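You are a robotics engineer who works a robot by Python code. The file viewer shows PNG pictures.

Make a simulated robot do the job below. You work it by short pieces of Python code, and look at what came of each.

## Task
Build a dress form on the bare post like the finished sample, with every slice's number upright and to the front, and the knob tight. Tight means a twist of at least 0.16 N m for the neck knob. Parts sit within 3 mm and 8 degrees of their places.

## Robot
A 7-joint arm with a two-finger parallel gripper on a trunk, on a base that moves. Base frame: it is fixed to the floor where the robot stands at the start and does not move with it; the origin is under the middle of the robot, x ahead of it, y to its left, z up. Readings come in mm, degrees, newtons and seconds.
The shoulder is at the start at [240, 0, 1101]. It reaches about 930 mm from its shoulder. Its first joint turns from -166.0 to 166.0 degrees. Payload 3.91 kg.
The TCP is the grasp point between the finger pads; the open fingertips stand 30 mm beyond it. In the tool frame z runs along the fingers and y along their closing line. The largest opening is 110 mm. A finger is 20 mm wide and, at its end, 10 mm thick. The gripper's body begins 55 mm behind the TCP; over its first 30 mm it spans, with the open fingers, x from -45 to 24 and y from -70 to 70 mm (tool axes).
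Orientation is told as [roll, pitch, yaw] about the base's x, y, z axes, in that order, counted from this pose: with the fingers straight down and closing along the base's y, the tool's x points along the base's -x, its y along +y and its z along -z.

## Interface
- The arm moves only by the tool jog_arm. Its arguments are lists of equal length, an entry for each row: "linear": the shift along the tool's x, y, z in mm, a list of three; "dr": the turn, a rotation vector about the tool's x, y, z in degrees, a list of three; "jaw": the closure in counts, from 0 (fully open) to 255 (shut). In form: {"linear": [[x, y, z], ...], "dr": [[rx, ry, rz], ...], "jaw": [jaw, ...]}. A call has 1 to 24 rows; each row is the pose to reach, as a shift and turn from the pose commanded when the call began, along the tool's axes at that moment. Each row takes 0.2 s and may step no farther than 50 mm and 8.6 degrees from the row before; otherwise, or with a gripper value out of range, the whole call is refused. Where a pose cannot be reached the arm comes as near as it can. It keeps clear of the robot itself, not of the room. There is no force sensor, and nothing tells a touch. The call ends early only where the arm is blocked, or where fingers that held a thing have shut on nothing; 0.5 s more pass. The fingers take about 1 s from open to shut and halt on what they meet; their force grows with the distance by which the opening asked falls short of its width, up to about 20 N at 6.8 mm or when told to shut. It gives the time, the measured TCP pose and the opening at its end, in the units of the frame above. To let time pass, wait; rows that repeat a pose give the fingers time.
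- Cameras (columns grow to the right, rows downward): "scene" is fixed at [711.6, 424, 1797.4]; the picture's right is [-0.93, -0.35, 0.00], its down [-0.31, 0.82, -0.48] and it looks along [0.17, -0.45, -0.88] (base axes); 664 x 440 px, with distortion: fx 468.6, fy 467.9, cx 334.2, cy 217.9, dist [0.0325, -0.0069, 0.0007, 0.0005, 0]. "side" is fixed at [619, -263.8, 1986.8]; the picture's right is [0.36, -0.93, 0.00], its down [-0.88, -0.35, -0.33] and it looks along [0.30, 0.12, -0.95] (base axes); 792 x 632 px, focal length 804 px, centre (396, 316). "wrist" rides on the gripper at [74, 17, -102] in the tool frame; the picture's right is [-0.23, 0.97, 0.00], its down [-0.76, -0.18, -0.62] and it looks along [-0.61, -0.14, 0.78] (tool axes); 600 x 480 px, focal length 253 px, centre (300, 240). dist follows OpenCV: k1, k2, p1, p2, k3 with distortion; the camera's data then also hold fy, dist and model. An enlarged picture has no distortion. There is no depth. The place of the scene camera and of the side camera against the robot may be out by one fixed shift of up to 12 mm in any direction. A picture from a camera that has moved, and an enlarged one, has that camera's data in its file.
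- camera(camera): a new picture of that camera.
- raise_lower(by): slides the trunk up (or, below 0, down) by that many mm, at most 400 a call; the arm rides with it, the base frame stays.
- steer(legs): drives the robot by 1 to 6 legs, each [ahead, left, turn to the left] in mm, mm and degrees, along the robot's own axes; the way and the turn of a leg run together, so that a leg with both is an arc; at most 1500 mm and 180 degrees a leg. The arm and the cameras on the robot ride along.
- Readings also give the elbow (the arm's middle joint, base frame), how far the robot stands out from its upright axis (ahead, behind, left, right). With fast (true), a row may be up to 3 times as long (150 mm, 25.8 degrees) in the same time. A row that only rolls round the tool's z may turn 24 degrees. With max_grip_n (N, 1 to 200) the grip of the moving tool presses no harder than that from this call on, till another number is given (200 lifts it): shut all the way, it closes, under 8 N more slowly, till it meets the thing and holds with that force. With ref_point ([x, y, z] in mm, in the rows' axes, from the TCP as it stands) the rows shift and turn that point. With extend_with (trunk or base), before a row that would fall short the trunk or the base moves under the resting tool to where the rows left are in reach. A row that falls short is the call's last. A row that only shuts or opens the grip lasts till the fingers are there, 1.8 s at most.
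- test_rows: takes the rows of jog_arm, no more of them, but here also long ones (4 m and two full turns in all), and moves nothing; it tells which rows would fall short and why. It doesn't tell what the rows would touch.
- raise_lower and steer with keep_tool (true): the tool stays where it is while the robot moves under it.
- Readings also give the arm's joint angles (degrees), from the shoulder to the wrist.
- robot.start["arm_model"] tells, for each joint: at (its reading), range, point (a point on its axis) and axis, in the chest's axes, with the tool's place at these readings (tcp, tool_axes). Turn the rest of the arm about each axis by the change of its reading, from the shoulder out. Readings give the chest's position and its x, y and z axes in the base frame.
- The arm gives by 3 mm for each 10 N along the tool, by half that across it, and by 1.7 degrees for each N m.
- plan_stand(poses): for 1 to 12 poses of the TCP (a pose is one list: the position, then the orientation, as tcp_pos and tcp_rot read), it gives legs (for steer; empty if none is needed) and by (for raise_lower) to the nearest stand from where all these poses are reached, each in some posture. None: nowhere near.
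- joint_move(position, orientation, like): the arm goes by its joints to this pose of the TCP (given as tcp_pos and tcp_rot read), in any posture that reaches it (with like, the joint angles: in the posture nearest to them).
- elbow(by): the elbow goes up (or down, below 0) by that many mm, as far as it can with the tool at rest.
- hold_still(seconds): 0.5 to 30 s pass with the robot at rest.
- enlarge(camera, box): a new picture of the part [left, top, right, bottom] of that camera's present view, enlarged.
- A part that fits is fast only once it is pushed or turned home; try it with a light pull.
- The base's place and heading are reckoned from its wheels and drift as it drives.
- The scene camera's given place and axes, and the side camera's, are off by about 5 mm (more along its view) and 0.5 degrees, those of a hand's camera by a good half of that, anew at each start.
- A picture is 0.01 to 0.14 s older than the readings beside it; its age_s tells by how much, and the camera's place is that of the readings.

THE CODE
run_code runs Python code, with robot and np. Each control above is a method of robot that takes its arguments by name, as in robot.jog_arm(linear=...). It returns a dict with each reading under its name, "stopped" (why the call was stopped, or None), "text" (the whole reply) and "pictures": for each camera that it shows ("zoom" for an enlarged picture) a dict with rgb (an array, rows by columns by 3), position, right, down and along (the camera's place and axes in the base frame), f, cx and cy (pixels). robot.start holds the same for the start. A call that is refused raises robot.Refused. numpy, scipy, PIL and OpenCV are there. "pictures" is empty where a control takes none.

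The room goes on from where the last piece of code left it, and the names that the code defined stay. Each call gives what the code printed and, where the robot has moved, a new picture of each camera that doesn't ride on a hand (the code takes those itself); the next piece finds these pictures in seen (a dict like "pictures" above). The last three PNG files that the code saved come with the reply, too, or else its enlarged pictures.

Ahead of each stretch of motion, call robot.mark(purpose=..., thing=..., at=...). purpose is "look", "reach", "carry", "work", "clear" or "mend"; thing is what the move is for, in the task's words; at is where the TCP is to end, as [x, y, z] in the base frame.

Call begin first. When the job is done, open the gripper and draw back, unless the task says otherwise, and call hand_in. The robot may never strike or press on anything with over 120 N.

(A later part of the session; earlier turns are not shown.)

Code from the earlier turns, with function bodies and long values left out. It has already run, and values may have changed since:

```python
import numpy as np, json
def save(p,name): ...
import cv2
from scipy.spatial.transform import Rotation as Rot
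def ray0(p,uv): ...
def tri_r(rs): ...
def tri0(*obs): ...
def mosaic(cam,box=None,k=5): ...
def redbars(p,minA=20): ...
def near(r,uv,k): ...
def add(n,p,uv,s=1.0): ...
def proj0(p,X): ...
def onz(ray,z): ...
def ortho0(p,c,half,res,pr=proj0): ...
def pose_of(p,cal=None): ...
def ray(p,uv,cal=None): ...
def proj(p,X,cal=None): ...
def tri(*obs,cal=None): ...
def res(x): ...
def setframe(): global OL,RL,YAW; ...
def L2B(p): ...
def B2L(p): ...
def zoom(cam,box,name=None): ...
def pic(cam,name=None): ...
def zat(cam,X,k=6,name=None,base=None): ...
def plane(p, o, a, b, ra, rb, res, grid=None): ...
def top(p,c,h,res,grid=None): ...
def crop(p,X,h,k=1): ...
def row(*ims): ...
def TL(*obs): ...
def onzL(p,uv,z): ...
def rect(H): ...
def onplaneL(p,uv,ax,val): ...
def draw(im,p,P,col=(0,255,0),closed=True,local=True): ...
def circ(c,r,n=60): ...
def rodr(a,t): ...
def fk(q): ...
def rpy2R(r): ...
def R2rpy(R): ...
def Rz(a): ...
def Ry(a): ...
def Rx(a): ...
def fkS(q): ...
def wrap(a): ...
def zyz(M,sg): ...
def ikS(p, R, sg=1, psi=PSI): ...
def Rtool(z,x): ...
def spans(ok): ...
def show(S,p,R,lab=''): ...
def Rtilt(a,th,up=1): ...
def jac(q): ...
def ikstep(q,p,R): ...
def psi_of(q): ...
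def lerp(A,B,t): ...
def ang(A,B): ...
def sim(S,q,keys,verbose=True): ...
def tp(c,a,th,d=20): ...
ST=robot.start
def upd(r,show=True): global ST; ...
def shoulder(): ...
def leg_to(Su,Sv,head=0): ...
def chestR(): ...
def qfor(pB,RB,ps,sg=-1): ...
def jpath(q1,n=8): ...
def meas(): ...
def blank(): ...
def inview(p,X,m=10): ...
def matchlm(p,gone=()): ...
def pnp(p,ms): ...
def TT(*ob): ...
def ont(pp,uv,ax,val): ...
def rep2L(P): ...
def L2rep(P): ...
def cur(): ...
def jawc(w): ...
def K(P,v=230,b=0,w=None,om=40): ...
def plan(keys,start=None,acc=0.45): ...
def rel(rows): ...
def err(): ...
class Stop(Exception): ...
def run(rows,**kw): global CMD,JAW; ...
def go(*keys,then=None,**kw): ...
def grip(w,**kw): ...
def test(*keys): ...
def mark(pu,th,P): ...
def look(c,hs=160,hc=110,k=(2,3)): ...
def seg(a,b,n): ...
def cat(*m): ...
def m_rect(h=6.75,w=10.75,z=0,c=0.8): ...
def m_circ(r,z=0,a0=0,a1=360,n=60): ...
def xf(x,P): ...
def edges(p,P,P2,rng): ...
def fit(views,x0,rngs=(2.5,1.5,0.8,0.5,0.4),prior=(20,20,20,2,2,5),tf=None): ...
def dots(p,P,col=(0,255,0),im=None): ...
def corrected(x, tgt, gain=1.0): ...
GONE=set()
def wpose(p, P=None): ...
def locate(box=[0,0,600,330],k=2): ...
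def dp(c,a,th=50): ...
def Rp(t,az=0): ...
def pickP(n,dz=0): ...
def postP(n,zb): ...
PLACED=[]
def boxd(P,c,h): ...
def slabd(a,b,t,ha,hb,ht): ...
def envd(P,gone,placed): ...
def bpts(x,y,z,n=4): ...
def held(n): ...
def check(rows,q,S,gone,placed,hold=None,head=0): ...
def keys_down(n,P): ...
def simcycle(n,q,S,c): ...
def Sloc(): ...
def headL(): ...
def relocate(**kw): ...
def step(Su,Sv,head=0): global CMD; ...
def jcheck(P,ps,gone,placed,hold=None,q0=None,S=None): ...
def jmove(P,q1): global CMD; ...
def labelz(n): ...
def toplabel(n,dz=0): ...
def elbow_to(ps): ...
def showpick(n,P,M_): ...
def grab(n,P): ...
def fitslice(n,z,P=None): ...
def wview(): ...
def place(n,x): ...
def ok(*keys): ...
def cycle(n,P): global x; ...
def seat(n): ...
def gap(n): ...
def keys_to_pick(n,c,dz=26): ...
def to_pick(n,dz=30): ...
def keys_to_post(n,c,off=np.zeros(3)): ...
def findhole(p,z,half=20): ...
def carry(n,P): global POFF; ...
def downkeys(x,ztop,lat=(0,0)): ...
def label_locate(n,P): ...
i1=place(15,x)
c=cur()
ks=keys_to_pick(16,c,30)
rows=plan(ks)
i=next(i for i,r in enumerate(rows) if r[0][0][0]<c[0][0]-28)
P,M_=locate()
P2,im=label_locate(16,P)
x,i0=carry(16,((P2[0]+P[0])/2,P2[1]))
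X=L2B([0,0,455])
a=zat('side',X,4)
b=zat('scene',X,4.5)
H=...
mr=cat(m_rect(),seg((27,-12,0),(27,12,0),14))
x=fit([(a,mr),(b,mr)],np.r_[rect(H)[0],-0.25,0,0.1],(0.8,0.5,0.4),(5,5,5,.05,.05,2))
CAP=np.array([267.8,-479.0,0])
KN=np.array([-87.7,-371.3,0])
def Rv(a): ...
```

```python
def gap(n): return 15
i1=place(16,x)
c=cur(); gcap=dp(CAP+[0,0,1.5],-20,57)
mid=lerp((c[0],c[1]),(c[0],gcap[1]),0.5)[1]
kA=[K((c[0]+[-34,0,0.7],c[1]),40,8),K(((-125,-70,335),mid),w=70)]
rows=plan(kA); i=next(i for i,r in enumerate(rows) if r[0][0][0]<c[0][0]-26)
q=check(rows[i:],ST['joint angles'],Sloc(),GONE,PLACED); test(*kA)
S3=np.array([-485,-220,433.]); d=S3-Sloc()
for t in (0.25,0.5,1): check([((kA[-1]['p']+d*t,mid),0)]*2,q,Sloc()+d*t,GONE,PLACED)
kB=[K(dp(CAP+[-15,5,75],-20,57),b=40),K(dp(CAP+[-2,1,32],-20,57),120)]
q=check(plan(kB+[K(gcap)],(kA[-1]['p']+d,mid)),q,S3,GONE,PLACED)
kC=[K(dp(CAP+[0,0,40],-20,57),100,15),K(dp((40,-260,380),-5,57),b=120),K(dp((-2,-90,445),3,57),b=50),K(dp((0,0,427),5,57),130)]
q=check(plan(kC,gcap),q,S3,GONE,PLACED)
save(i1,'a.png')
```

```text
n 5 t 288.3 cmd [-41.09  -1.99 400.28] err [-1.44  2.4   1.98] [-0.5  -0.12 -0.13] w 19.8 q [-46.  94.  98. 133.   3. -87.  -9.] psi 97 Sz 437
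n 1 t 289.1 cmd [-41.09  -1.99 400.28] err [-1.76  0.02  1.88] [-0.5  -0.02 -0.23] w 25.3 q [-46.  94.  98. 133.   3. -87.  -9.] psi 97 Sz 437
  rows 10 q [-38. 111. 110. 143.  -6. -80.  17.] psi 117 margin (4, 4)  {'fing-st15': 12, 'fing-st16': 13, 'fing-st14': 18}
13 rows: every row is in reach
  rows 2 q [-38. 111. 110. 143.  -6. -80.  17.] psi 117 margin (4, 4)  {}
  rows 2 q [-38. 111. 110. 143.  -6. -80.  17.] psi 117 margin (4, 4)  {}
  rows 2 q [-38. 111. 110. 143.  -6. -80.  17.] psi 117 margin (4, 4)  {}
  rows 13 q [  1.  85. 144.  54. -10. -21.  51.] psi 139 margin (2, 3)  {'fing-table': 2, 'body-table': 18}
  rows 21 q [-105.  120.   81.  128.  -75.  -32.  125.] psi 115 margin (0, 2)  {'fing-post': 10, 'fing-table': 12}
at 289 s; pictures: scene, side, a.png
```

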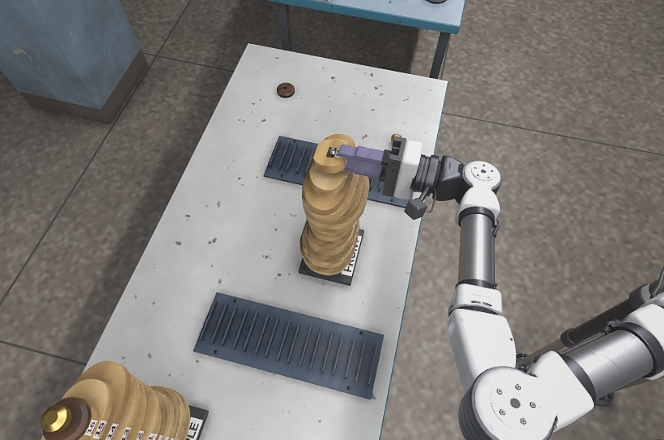

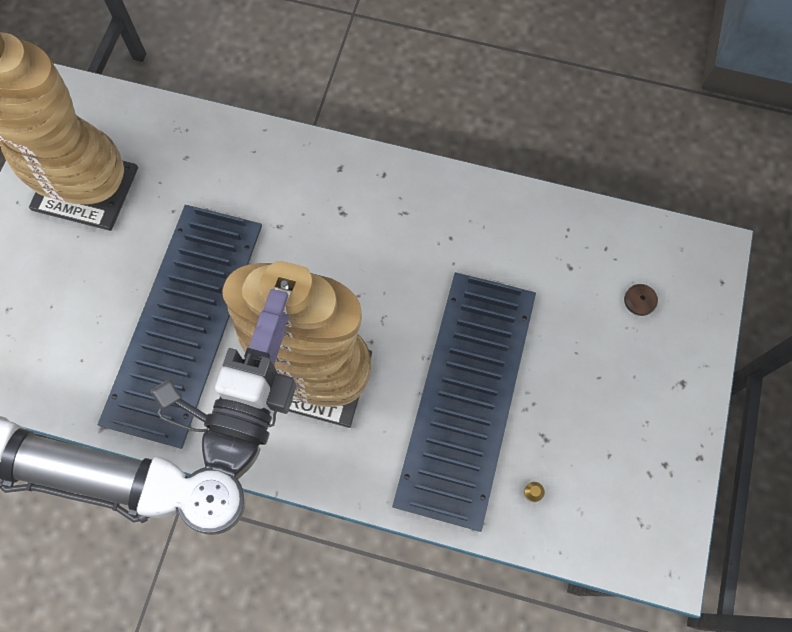

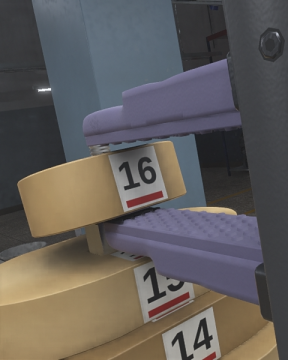

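```python
best=None
for pm,Rm in(((-125,-150,335),Rp(60,-12)),((-125,-150,335),mid),((-125,-100,345),Rp(65,-10))):
    kA_=[K((c[0]+[-36,0,0.7],c[1]),40,8),K((pm,Rm),w=36)]
    rows=plan(kA_); i=next(i for i,r in enumerate(rows) if r[0][0][0]<c[0][0]-26)
    q=check(rows[i:],ST['joint angles'],Sloc(),GONE,PLACED)
    q=check(plan(kB+[K(gcap)],(kA_[-1]['p']+d,Rm)),q,S3,GONE,PLACED)
    if best is None or psi_of(q)<best[0]: best=(psi_of(q),kA_)
kA=best[1]; ok(*kA); mark('reach','neck cap',gcap); go(*kA)
r,im=toplabel(16); a,b=look((0,0,390),200,200,(1,1)); save(row(im,a,b),'a.png')
```

```text
rows 8 q [-25.  89.  89. 131. -30. -94.  -1.] psi 89 margin (8, 4)  {'fing-st15': 12, 'fing-st16': 13, 'fing-st14': 19}
  rows 17 q [ -3.  82. 134.  54. -13. -22.  64.] psi 128 margin (12, 3)  {'fing-table': 2, 'body-table': 18}
  rows 10 q [-23. 107. 108. 135. -12. -87.  20.] psi 113 margin (8, 4)  {'fing-st15': 13, 'fing-st16': 14, 'fing-st14': 19}
  rows 13 q [  0.  85. 142.  54. -11. -22.  53.] psi 137 margin (4, 3)  {'fing-table': 2, 'body-table': 18}
  rows 7 q [-33.  90.  91. 137. -24. -93.  -2.] psi 90 margin (8, 4)  {'fing-st15': 13, 'fing-st16': 14, 'fing-st14': 19}
  rows 17 q [ -1.  83. 138.  54. -12. -22.  60.] psi 132 margin (8, 3)  {'fing-table': 2, 'body-table': 18}
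n 11 t 291.8 cmd [-125. -150.  335.] err [-1.01 -1.64  0.57] [-0.34 -0.13 -0.3 ] w 36.2 q [-25.  89.  89. 131. -30. -94.  -1.] psi 89 Sz 435
top of 16 (array([-22.89,  -0.41, 396.25]), [0.08, 0.08]) should be z 395.9
at 292 s; pictures: scene, side, a.png
```

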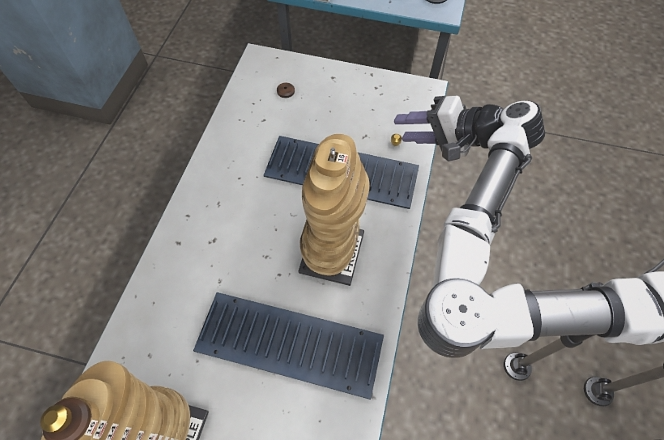

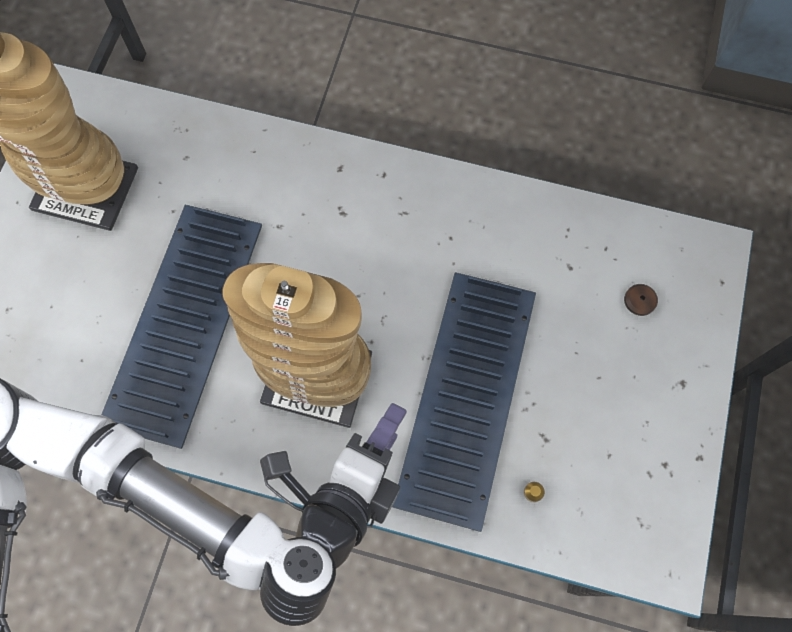

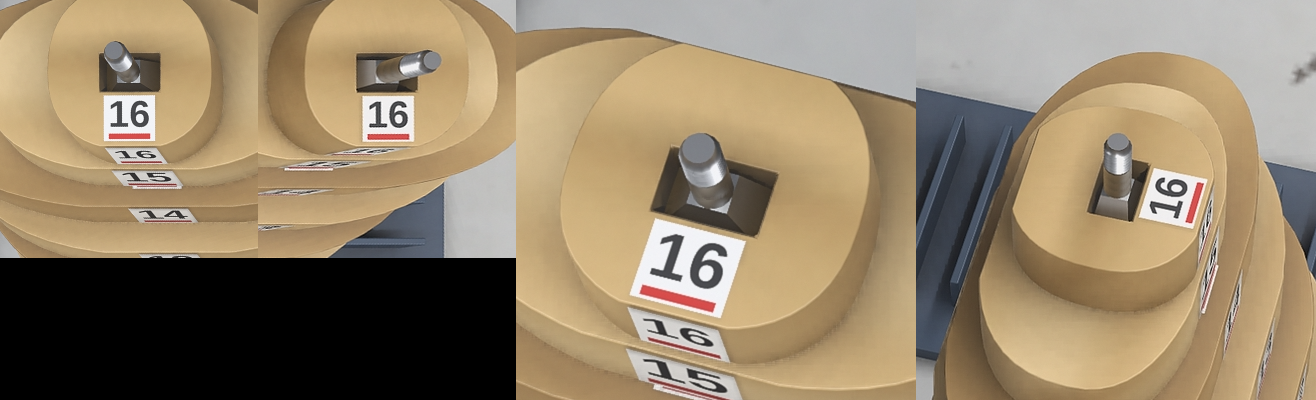

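```python
d=S3-Sloc(); q=np.array(ST['joint angles']); _,_,E,W=fkS(q)
dm=min(min(v.min() for v in envd(np.vstack([np.linspace(E,W,12),np.linspace(0*E,E,8)])+Sloc()+d*t,GONE,PLACED).values()) for t in np.linspace(0,1,11))-62
print('arm clearance on the step',dm,E+Sloc()); assert dm>35
step(*S3[:2]); P,M_=relocate()
kB=[K(dp(CAP+[-15,5,80],-20,57),b=40,w=70),K(dp(CAP+[-2,1,32],-20,57),120)]
check(plan(kB),ST['joint angles'],Sloc(),GONE,PLACED); ok(*kB,K(gcap),*kC)
go(*kB); P,M_=locate(); save(pic('wrist'),'a.png')
```

```text
arm clearance on the step 74.61071832928818 [-235.51  245.49  428.47]
step [  92. -343.    0.] t 295.1 None S [-487.52 -217.03  434.67] head -0.7 cmd [ -37.49 -491.26  335.  ] err [0.   0.   0.57] [-0.16 -0.27 -0.  ]
locate n 20 e 0.12 true-cmd [3.77 5.09 1.01] [-0.22 -0.14  0.32]
G {'yaw': np.float64(1.1960877422496274), 't': array([ 2.55, -4.91, -0.3 ])}
  rows 16 q [ -3.  86. 135.  59. -16. -24.  66.] psi 129 margin (12, 3)  {}
n 16 t 299.3 cmd [ 247.28 -471.26   56.73] err [ 1.74 -1.5   2.94] [-0.31 -0.21 -0.21] w 70.3 q [ -7.  82. 126.  59. -18. -26.  78.] psi 118 Sz 435
locate n 7 e 0.12 true-cmd [-0.31 -1.16  3.82] [-0.25 -0.1   0.02]
at 299 s; pictures: scene, side, a.png
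```

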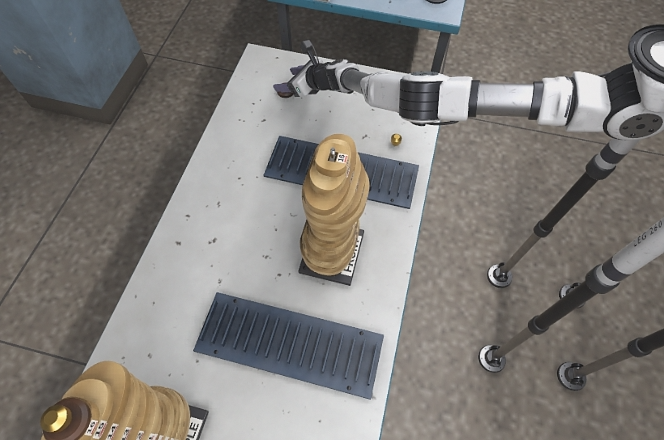

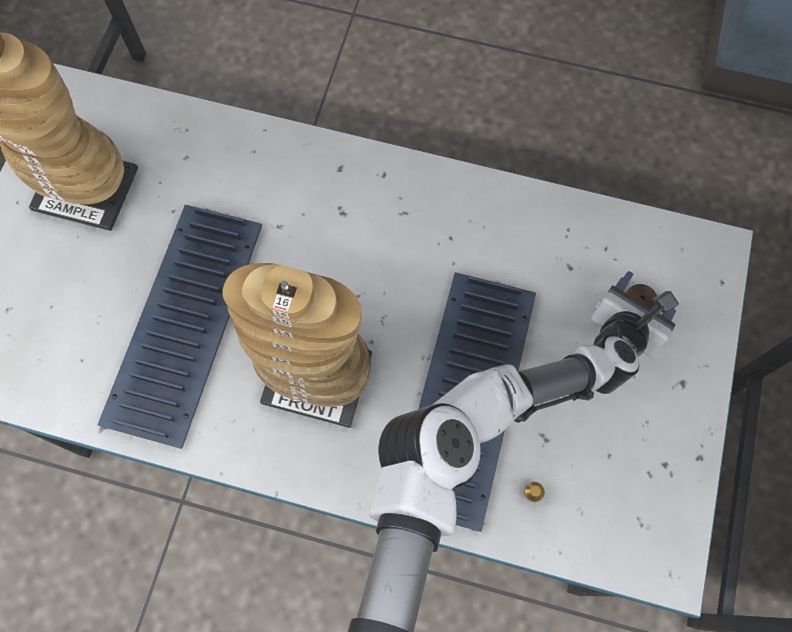

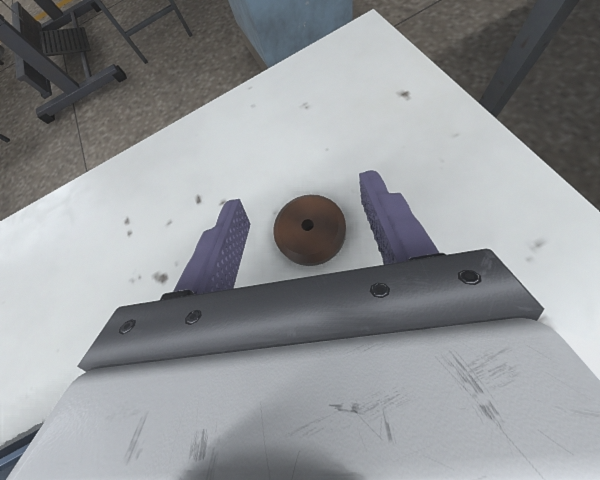

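```python
off=P[0]-cur()[0]; g=dp(CAP+[0.7,-0.25,1.8]-off,-20,57)
go(K(g,55),then=0); assert 50<ST['gripper_width']<56.5
mark('carry','neck cap',dp((0,0,398),5,57))
kC=[K(dp(CAP+[0,0,40],-20,57),100,15),K(dp((40,-260,380),0,57),b=120),K(dp((-2,-90,447),17,57),b=50),K(dp((0,0,427),22,57),130)]
check(plan(kC),ST['joint angles'],Sloc(),GONE,PLACED); ok(*kC)
go(*kC)
def fitcap(z):
    a,b=look((0,0,z-4),190,160,(1.4,1.66))
    m=cat(m_circ(4.5,0,n=30),m_circ(22.2,0,n=50)); ma=cat(m,m_circ(27,-5,-40,110,30)); mb=cat(m,m_circ(27,-14,60,150,20),m_circ(27,-5,-30,30,10))
    x=fit([(a,m_circ(4.5,0,n=30)),(b,m_circ(4.5,0,n=30))],[0,0,z,0,0,0],(4,3,2,1,0.6),(20,20,20,.01,.01,.01))
    x=fit([(a,ma),(b,mb)],x,(1.2,0.8,0.5),(20,20,20,3,3,.01))
    return x,row(dots(a,xf(x,ma[0])),dots(b,xf(x,mb[0])))
x,im=fitcap(440); save(row(im,pic('wrist')),'a.png')
```

```text
n 5 t 301.6 cmd [ 250.29 -471.34   22.71] err [ 0.52 -0.47  1.76] [-0.31 -0.21 -0.21] w 52.7 q [ -5.  77. 124.  53. -14. -23.  77.] psi 116 Sz 435
  rows 21 q [-98. 120.  79. 131. -62. -55.  99.] psi 114 margin (0, 2)  {'fing-table': 8, 'fing-post': 10}
n 21 t 306.2 cmd [-18.28  -7.38 451.73] err [ 0.35  0.85 -0.86] [-0.16 -0.17  0.09] w 52.7 q [-94. 103.  73. 131. -58. -70. 109.] psi 95 Sz 435
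fit [ -1.05  -1.15 438.85  -0.    -0.     0.  ] inl 0.68 med 0.042
fit [ -0.89  -1.95 437.87   1.22   0.17   0.  ] inl 0.63 med 0.074
at 306 s; pictures: scene, side, a.png
```

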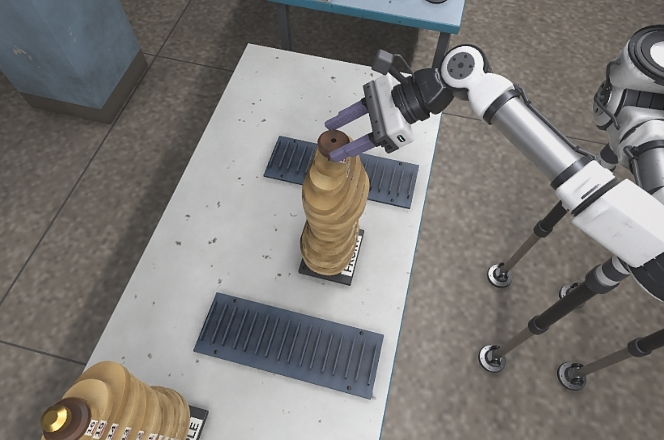

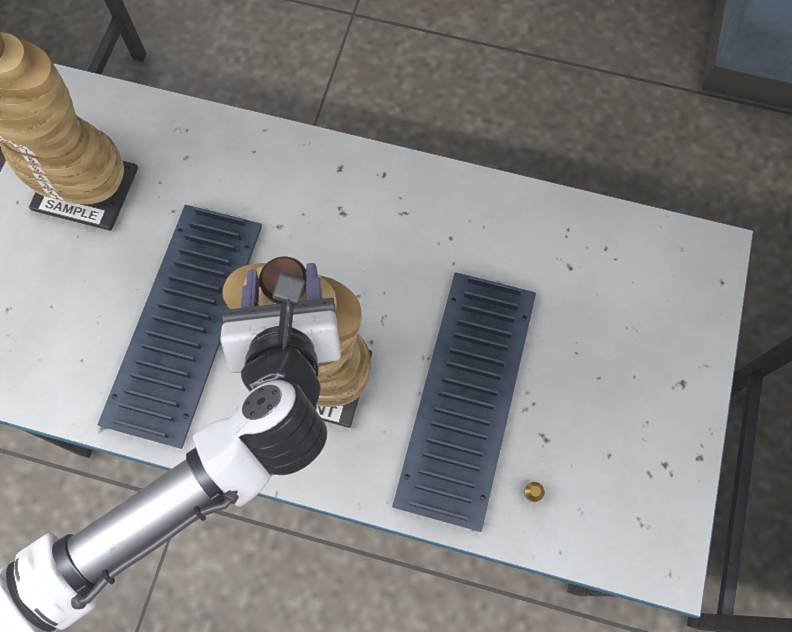

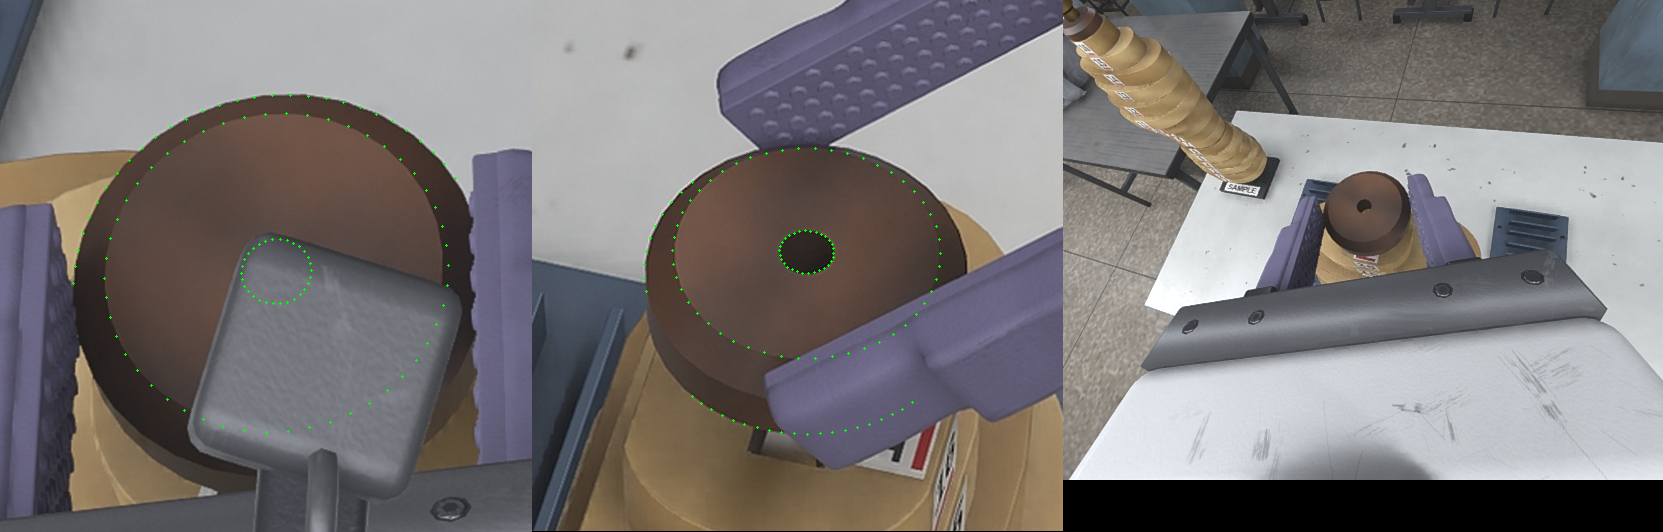

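```python
def fitcap(x0):
    P,M_=locate(); a,b=look((0,0,x0[2]-4),190,160,(1.4,1.66)); w=wpose(zoom('wrist',[250,165,360,255]),P)
    mh=m_circ(4.45,0,n=40)
    x1=fit([(w,mh),(b,mh)],np.r_[x0[:3],0,0,0],(1.5,1,0.6,0.4),(20,20,20,.01,.01,.01))
    def tf(x,Q):
        Q=Q.copy(); r=np.hypot(Q[:,0],Q[:,1]); Q[(r>20)&(r<24),:2]*=1+x[6]/22; Q[r>25,:2]*=1+x[7]/27; Q[(r>25)&(Q[:,2]>-8),2]+=x[8]; return xf(x,Q)
    ma=cat(m_circ(22,0,-70,130,40),m_circ(27,-5,-40,100,30)); mb=cat(mh,m_circ(22,0,-40,110,30),m_circ(27,-14,5,90,20),m_circ(27,-5,-60,-5,12)); mw=cat(mh,m_circ(22,0,n=50),m_circ(27,-5,-40,80,30))
    x=fit([(a,ma),(b,mb),(w,mw)],np.r_[x1,0,0,0],(1.2,0.8,0.5,0.4),(20,20,20,1,1,.01,.5,.5,1),tf)
    ims=[dots(p,tf(x,m[0])) for p,m in((a,ma),(b,mb),(w,mw))]
    return x,cv2.resize(row(*ims),None,fx=.7,fy=.7,interpolation=cv2.INTER_AREA)
x,im=fitcap(x); save(im,'a.png')
```

```text
locate n 26 e 0.08 true-cmd [-1.15 -1.39 -0.57] [-0.17 -0.18  0.21]
fit [ -0.92  -1.54 438.4   -0.    -0.    -0.  ] inl 0.93 med 0.060
fit [ -0.85  -1.56 438.36  -0.05  -0.19   0.    -0.14  -0.27   0.08] inl 0.96 med 0.059
at 306 s; pictures: a.png
```

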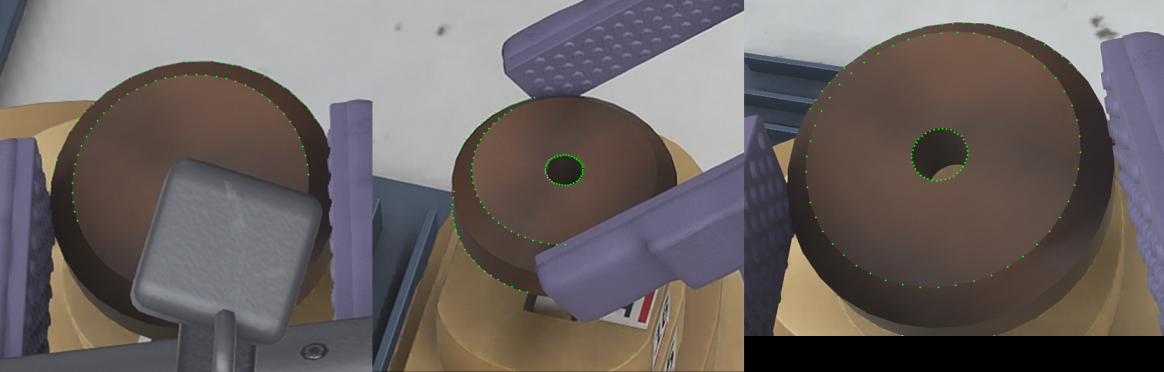

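```python
STUD=np.array([-0.05,-0.08])
go(K(corrected(x,(*STUD,433.3),0),20))
x,im=fitcap(np.r_[STUD,433.3]); save(im,'a.png')
if np.linalg.norm(x[:2]-STUD)<0.8:
    go(K(corrected(x,(*STUD,428),0),15),K(corrected(x,(*STUD,410.3),0),30))
    x,im=fitcap(np.r_[STUD,410.5]); save(im,'a.png')
```

```text
n 2 t 306.9 cmd [-17.48  -5.9  446.66] err [ 0.2   1.02 -0.1 ] [-0.16 -0.17  0.09] w 52.7 q [-94. 102.  74. 131. -57. -69. 109.] psi 95 Sz 435
locate n 26 e 0.07 true-cmd [-1.04 -1.15 -0.78] [-0.19 -0.12  0.23]
fit [  0.01   0.2  433.2   -0.    -0.     0.  ] inl 0.96 med 0.072
fit [  0.04   0.15 433.14  -0.15  -0.17   0.    -0.15  -0.22  -0.03] inl 0.98 med 0.055
n 5 t 308.3 cmd [-17.57  -6.13 423.83] err [0.3  0.24 0.14] [-0.16 -0.17  0.09] w 52.7 q [-94. 100.  77. 132. -54. -69. 108.] psi 94 Sz 435
locate n 26 e 0.08 true-cmd [-0.6  -1.37 -0.56] [-0.17 -0.17  0.19]
fit [  0.25  -0.04 410.7    0.    -0.     0.  ] inl 0.45 med 0.101
fit [  0.41  -0.29 410.49  -0.07  -0.2    0.    -0.14  -0.22   0.01] inl 0.84 med 0.051
at 308 s; pictures: scene, side, a.png
```

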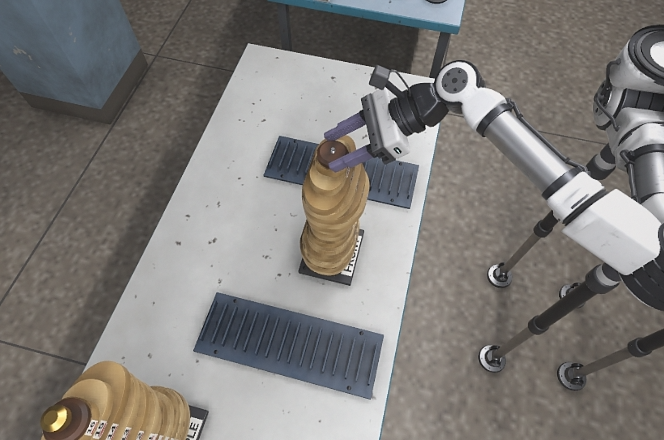

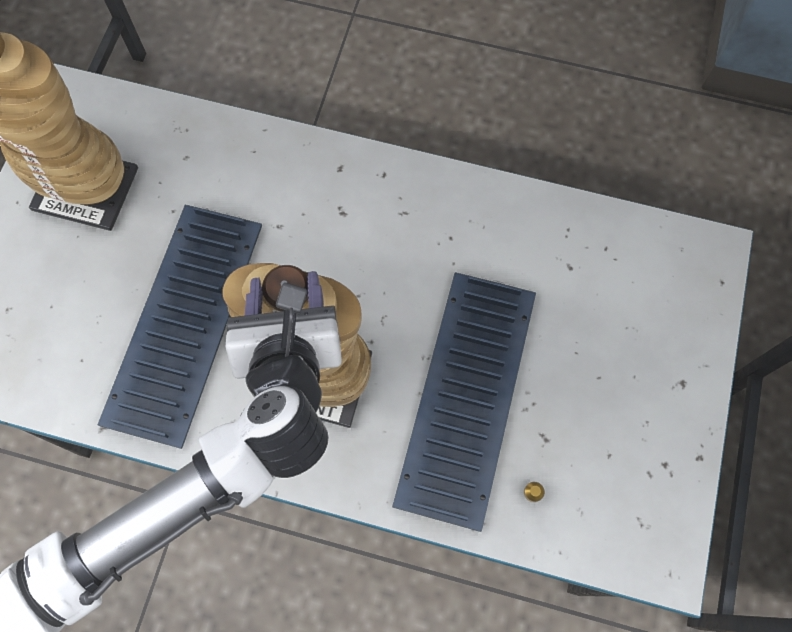

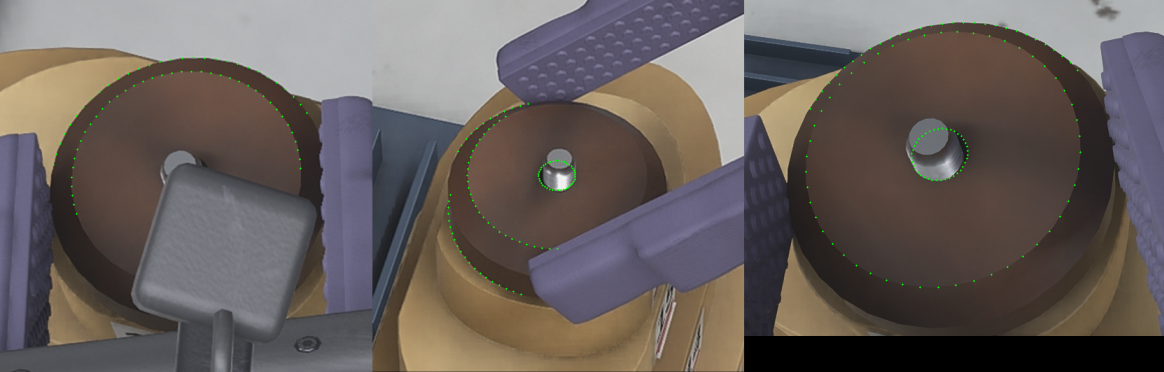

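```python
S=Sloc();H=Rz(headL())
for a_ in range(0,360,45):
    print(a_,ikS(H.T@(np.array([0,0,460])-S),H.T@Rv(a_),-1,np.array([97.]))[0][0].round(),ikS(H.T@(KN+[0,0,38]-S),H.T@Rv(a_),-1,np.array([95.]))[0][0].round())
c=cur()
AK=125;AT=290
kA=[K((c[0]-38*c[1][:,2]+[0,0,12],c[1]),100,15),K(((-95,-230,400),lerp(c,(c[0],Rv(AK)),0.5)[1]),b=110,w=46),K((KN+[0,2,130],Rv(AK)),b=40),K((KN+[0,0,75],Rv(AK)),120)]
rows=plan(kA); q=check(rows[2:],ST['joint angles'],S,GONE,PLACED,head=headL())
g=(KN+[0,0,38],Rv(AK))
kB=[K((KN+[0,0,75],Rv(AK)),100,15),K(((-70,-250,400),Rv(AK+0.6*(AT-AK))),b=110),K(((-8,-70,490),Rv(AT-12)),b=45),K(((0,0,468),Rv(AT)),120)]
q=check(plan(kB,g),q,S,GONE,PLACED,head=headL())
test(*kA,K(g),*kB,K(((0,0,455),Rv(AT-100))),K(((0,0,455),Rv(AT-200))),K(((0,0,455),Rv(AT-300)))); blank()
```

```text
0 [ -71.  112.   78.   86. -111. -103.  160.] [-35.  80. 113. 111. -72. -73.  99.]
45 [ -71.  112.   78.   86. -111. -103.  115.] [-35.  80. 113. 111. -72. -73.  54.]
90 [ -71.  112.   78.   86. -111. -103.   70.] [-35.  80. 113. 111. -72. -73.   9.]
135 [ -71.  112.   78.   86. -111. -103.   25.] [-35.  80. 113. 111. -72. -73. -36.]
180 [ -71.  112.   78.   86. -111. -103.  -20.] [-35.  80. 113. 111. -72. -73. -81.]
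225 [ -71.  112.   78.   86. -111. -103.  -65.] [ -35.   80.  113.  111.  -72.  -73. -126.]
270 [ -71.  112.   78.   86. -111. -103. -110.] [ -35.   80.  113.  111.  -72.  -73. -171.]
315 [ -71.  112.   78.   86. -111. -103. -155.] [-35.  80. 113. 111. -72. -73. 144.]
  rows 19 q [-37.  79. 106. 114. -73. -80. -25.] psi 89 margin (8, 4)  {}
  rows 26 q [ -69.  107.   73.   85. -107. -108. -131.] psi 90 margin (6, 6)  {'fing-table': 18}
85 rows: would fall short: row 10, 11, 12, 13, 14, 15, 16, 17 (row 10: the arm would meet the robot's body; short by 28.0 mm and 82.0 degrees; another posture of the arm reaches the last pose; with extend_with the robot looks for a place from which the rows are in reach)
at 308 s; pictures: scene, side, a.png
```

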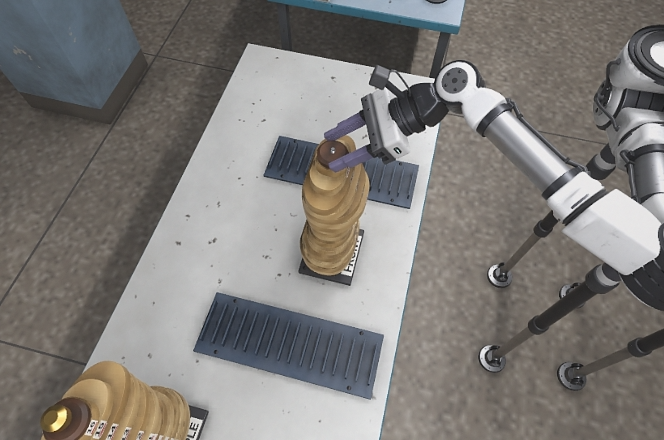

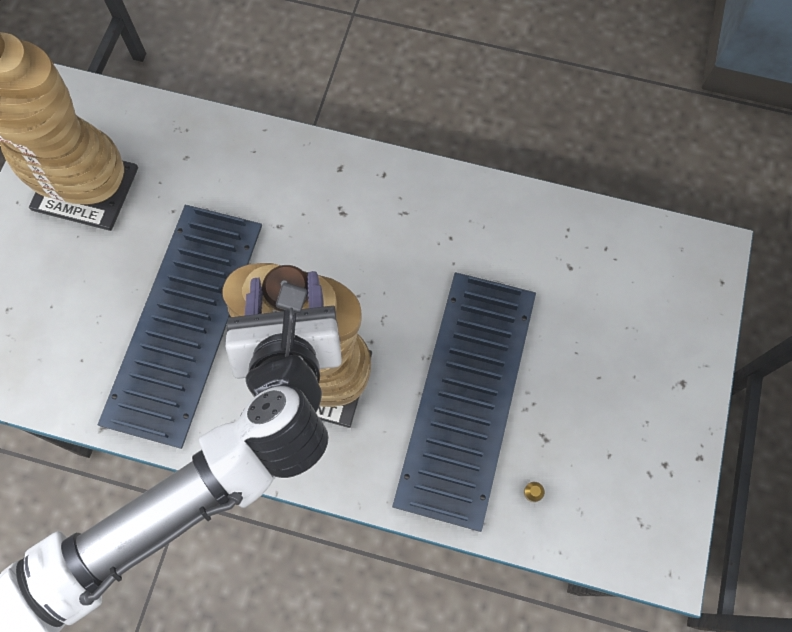

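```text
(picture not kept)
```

```python
def rel(rows):
    c=cur(); dr=[];prev=np.zeros(3)
    for Q,_ in rows:
        v=np.degrees(Rot.from_matrix(c[1].T@Q[1]).as_rotvec()); n=np.linalg.norm(v)
        if n>1e-6: v=min([v*(n+360*k)/n for k in(-1,0,1)],key=lambda w:np.linalg.norm(w-prev))
        dr.append(v.tolist());prev=v
    return dict(linear=[((Q[0]-c[0])@c[1]).tolist() for Q,_ in rows],dr=dr,jaw=[int(j) for _,j in rows])
AK=150;AT=312
kA=[K((c[0]-38*c[1][:,2]+[0,0,12],c[1]),100,15),K(((-95,-230,400),lerp(c,(c[0],Rv(AK)),0.5)[1]),b=110,w=46),K((KN+[0,2,130],Rv(AK)),b=40),K((KN+[0,0,75],Rv(AK)),120)]
g=(KN+[0,0,38],Rv(AK))
kB=[K((KN+[0,0,75],Rv(AK)),100,15),K(((-70,-250,400),Rv(AK+0.55*(AT-AK))),b=110,om=42),K(((-8,-70,490),Rv(AT-20)),b=45,om=42),K(((0,0,468),Rv(AT)),200,om=42)]
print(len(plan(kB,g)))
test(*kA,K(g),*kB,K(((0,0,455),Rv(AT-100))),K(((0,0,455),Rv(AT-200))),K(((0,0,455),Rv(AT-310)))); blank()
```

```text
24
86 rows: every row is in reach
at 308 s; pictures: scene, side, a.png
```

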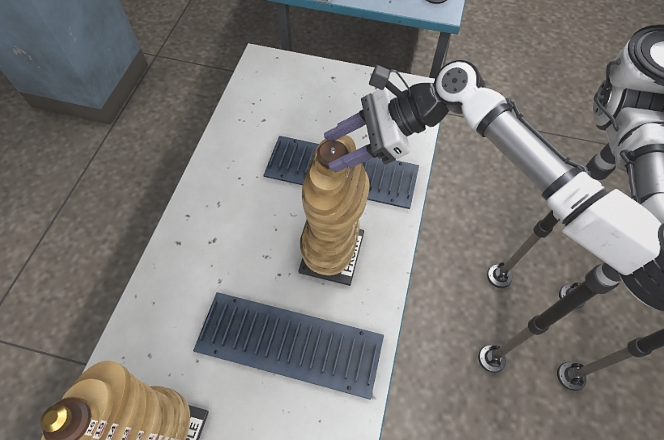

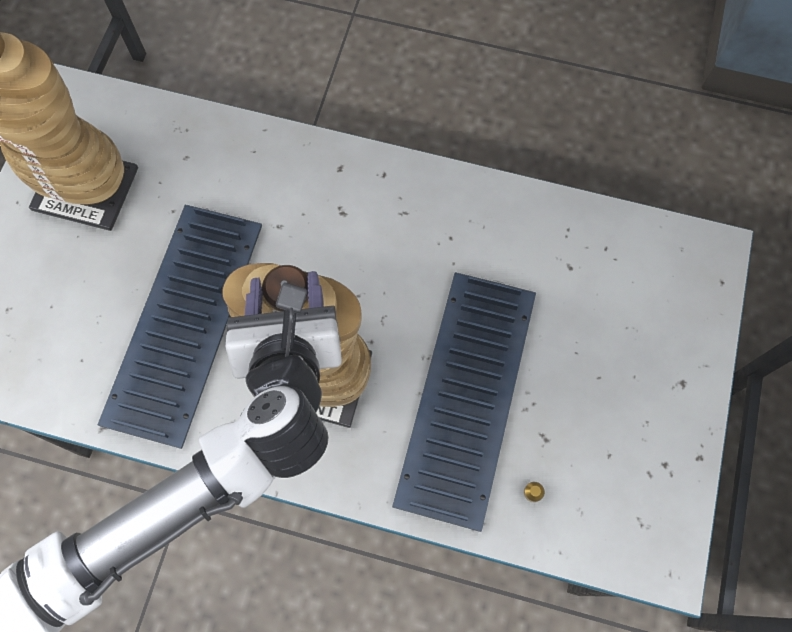

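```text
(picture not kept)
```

```python
mark('clear','neck cap',(kA[0]['p'],c[1])); grip(66)
mark('reach','neck knob',g)
print(len(plan(kA))); go(*kA)
P,M_=locate()
w=wpose(zat('wrist',L2B(KN+[0,0,20]),6,base=wpose(pic('wrist'),P)),P)
im=np.array(w['rgb'])
for r_,z_ in((7.9,30),(14.9,23.4),(14.9,12),(10,0)): draw(im,w,circ(KN+[0,0,z_],r_))
a,b=look((0,0,410),200,200,(1.2,1.2)); save(row(im,a,b),'a.png')
```

```text
n 1 t 309.0 cmd [-17.57  -6.13 423.83] err [0.19 0.15 0.24] [-0.16 -0.17  0.09] w 66.1 q [-94. 100.  76. 132. -54. -69. 108.] psi 94 Sz 435
23
n 23 t 314.1 cmd [ -87.7 -371.3   75. ] err [ 1.89 -0.72  0.37] [-0.27 -0.07 -0.18] w 46.0 q [-37.  78. 106. 114. -73. -80. -50.] psi 89 Sz 433
locate n 2 e 0.03 true-cmd [ 0.93 -1.69  3.43] [-0.14 -0.06 -0.04]
at 314 s; pictures: scene, side, a.png
```

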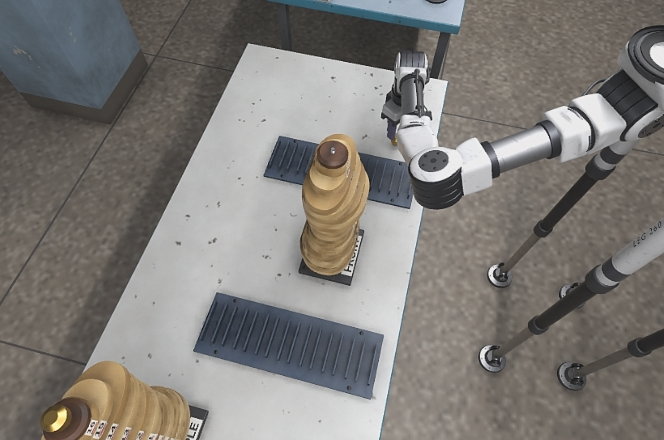

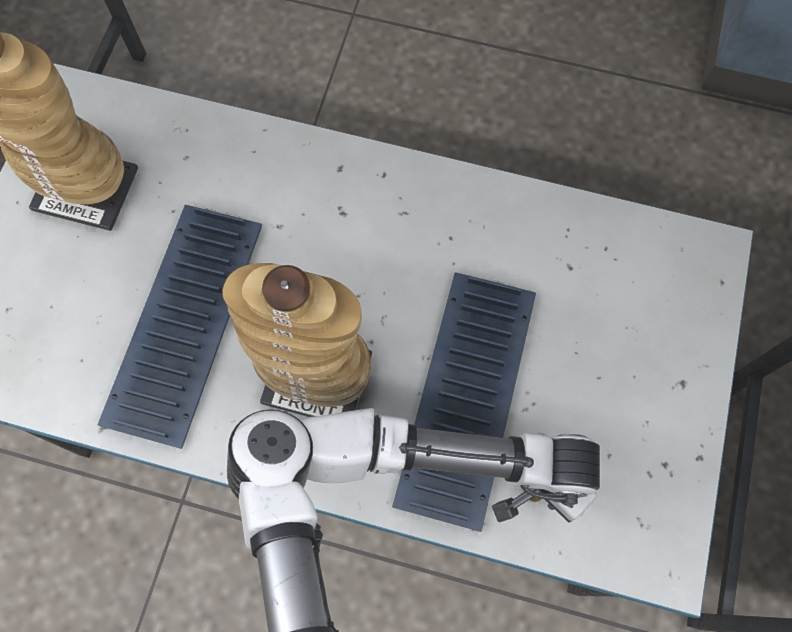

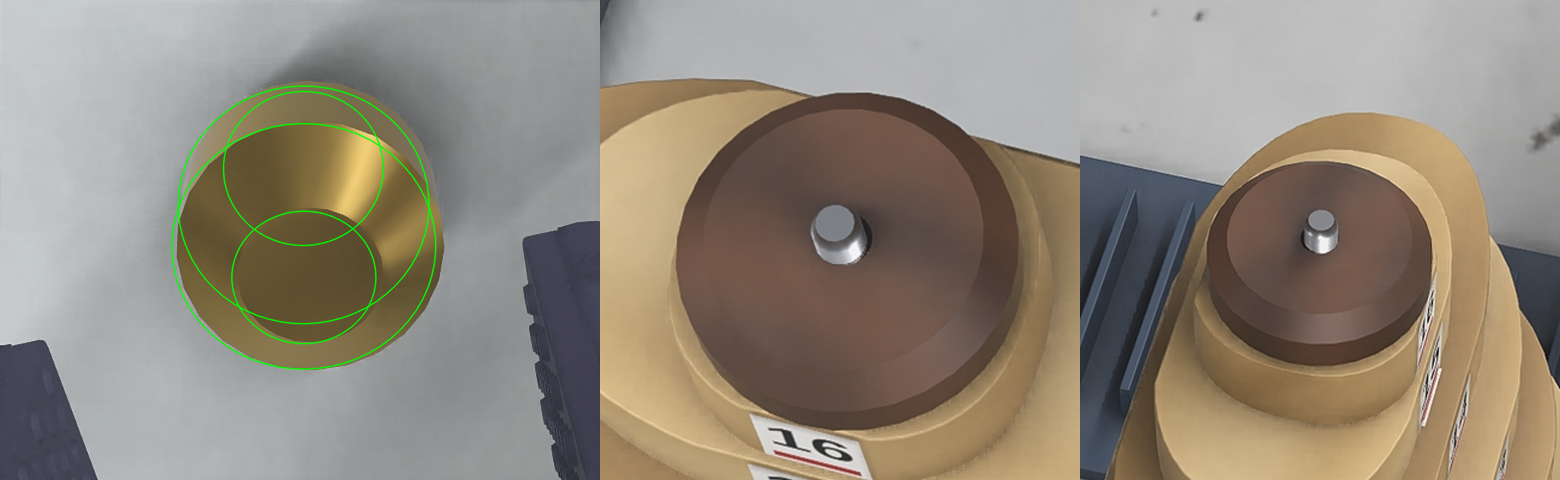

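```python
def knob_in_tool(guess):
    P=(np.zeros(3),Rv(0)); base=wpose(pic('wrist'),P); X=P[1]@np.array(guess,float)
    w=wpose(zat('wrist',L2B(X-[0,0,9]),5,base=base),P)
    m=cat(m_circ(7.9,0,n=48),m_circ(14.88,-6.7,-62,62,40),m_circ(14.88,-6.7,130,230,36))
    x=fit([(w,m)],np.r_[X,0,0,0],(3,2,1.2,0.7,0.5),(10,10,10,.01,.01,.01))
    k=x[:3]@P[1]; print('knob top in tool',k); return k,dots(w,xf(x,m[0]))
k,im=knob_in_tool((KN+[0,0,30]-P[0])@P[1]); c=cur()
print('true-cmd',KN+[0,0,30]-c[1]@k-c[0])
tgt=c[0]+c[1]@(k-[0,0,8.5])
go(K((tgt,c[1]),60))
k,im2=knob_in_tool((0,0,8)); save(row(im,im2),'a.png')
```

```text
fit [  2.36  -1.97 -46.89   0.     0.     0.  ] inl 0.84 med 0.054
knob top in tool [ 2.36  1.97 46.89]
true-cmd [ 1.06 -2.88  1.89]
n 4 t 315.4 cmd [ -88.76 -368.42   36.61] err [ 1.9  -0.7   0.45] [-0.27 -0.07 -0.18] w 46.0 q [-37.  76. 110. 111. -69. -77. -49.] psi 89 Sz 435
fit [-0.47  1.55 -8.99  0.    0.    0.  ] inl 0.73 med 0.059
knob top in tool [-0.47 -1.55  8.99]
at 315 s; pictures: scene, side, a.png
```

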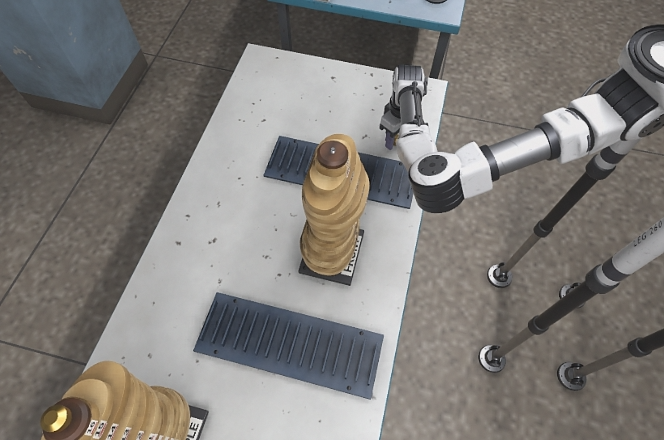

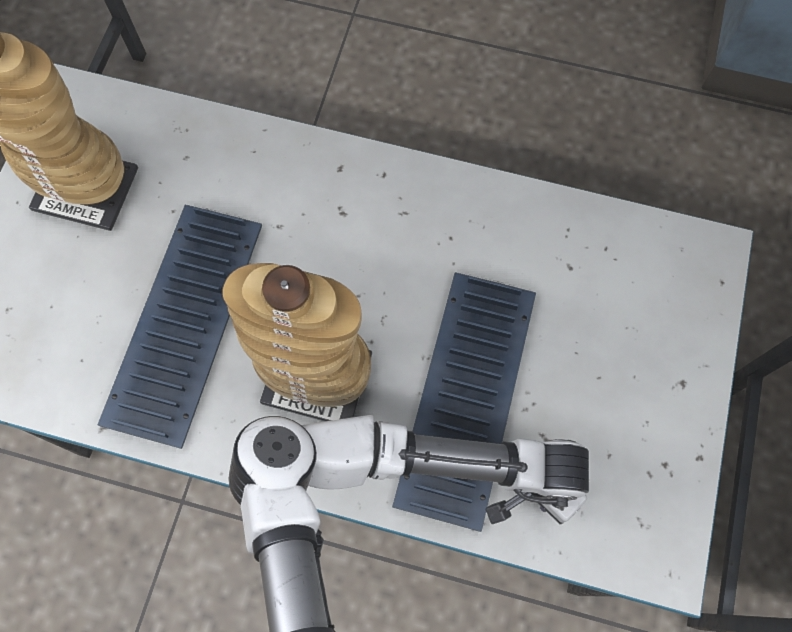

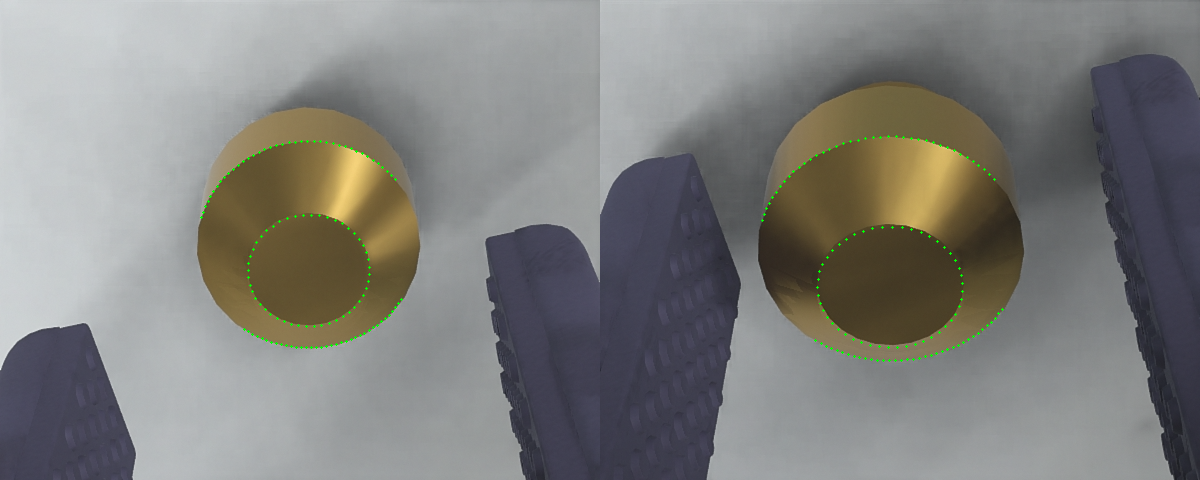

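```python
c=cur(); Q=(c[0]+c[1]@[-0.3,-1.2,0],c[1]); run([(Q,255),(Q,255)])
if ST['gripper_width']>31: grip(0)
assert 26<ST['gripper_width']<31
KT,im=knob_in_tool((0,0,9))
mark('carry','neck knob',(np.array([0,0,457.]),Rv(AT)))
kB[0]['p']=cur()[0]+[0,0,38]
rows=plan(kB); print(len(rows)); check(rows,ST['joint angles'],Sloc(),GONE,PLACED,head=headL())
if len(rows)>24: kB[0]['v']=160; rows=plan(kB); print(len(rows))
run(rows)
KT,im=knob_in_tool(KT); P,M_=locate(); print('knob top',P[0]+P[1]@KT,'bottom',P[0]+P[1]@(KT+[0,0,30]))
a,b=look((0,0,430),200,200,(1.2,1.2)); save(row(im,a,b),'a.png'); pic('wrist','w.png')
```

```text
n 2 t 316.4 cmd [ -89.1  -369.6    36.61] err [1.12 0.28 0.65] [-0.19 -0.12 -0.18] w 29.1 q [-37.  76. 110. 111. -69. -77. -49.] psi 89 Sz 435
fit [-0.39 -0.24 -8.9  -0.    0.    0.  ] inl 0.73 med 0.067
knob top in tool [-0.39  0.24  8.9 ]
24
  rows 24 q [ -69.  108.   74.   85. -107. -107. -153.] psi 91 margin (6, 6)  {'fing-table': 16, 'fing-post': 21}
n 24 t 321.6 cmd [ -0.  -0. 468.] err [1.1  1.05 1.37] [-0.14  0.01 -0.08] w 29.1 q [ -70.  111.   77.   84. -110. -104. -151.] psi 95 Sz 434
fit [-0.41 -0.24 -8.98  0.    0.   -0.  ] inl 0.77 med 0.072
knob top in tool [-0.41  0.24  8.98]
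locate n 19 e 0.12 true-cmd [ 0.85 -0.16  0.53] [-0.05  0.04  0.02]
knob top [  0.39  -0.02 459.55] bottom [  0.37  -0.05 429.55]
at 322 s; pictures: scene, side, a.png, w.png
```

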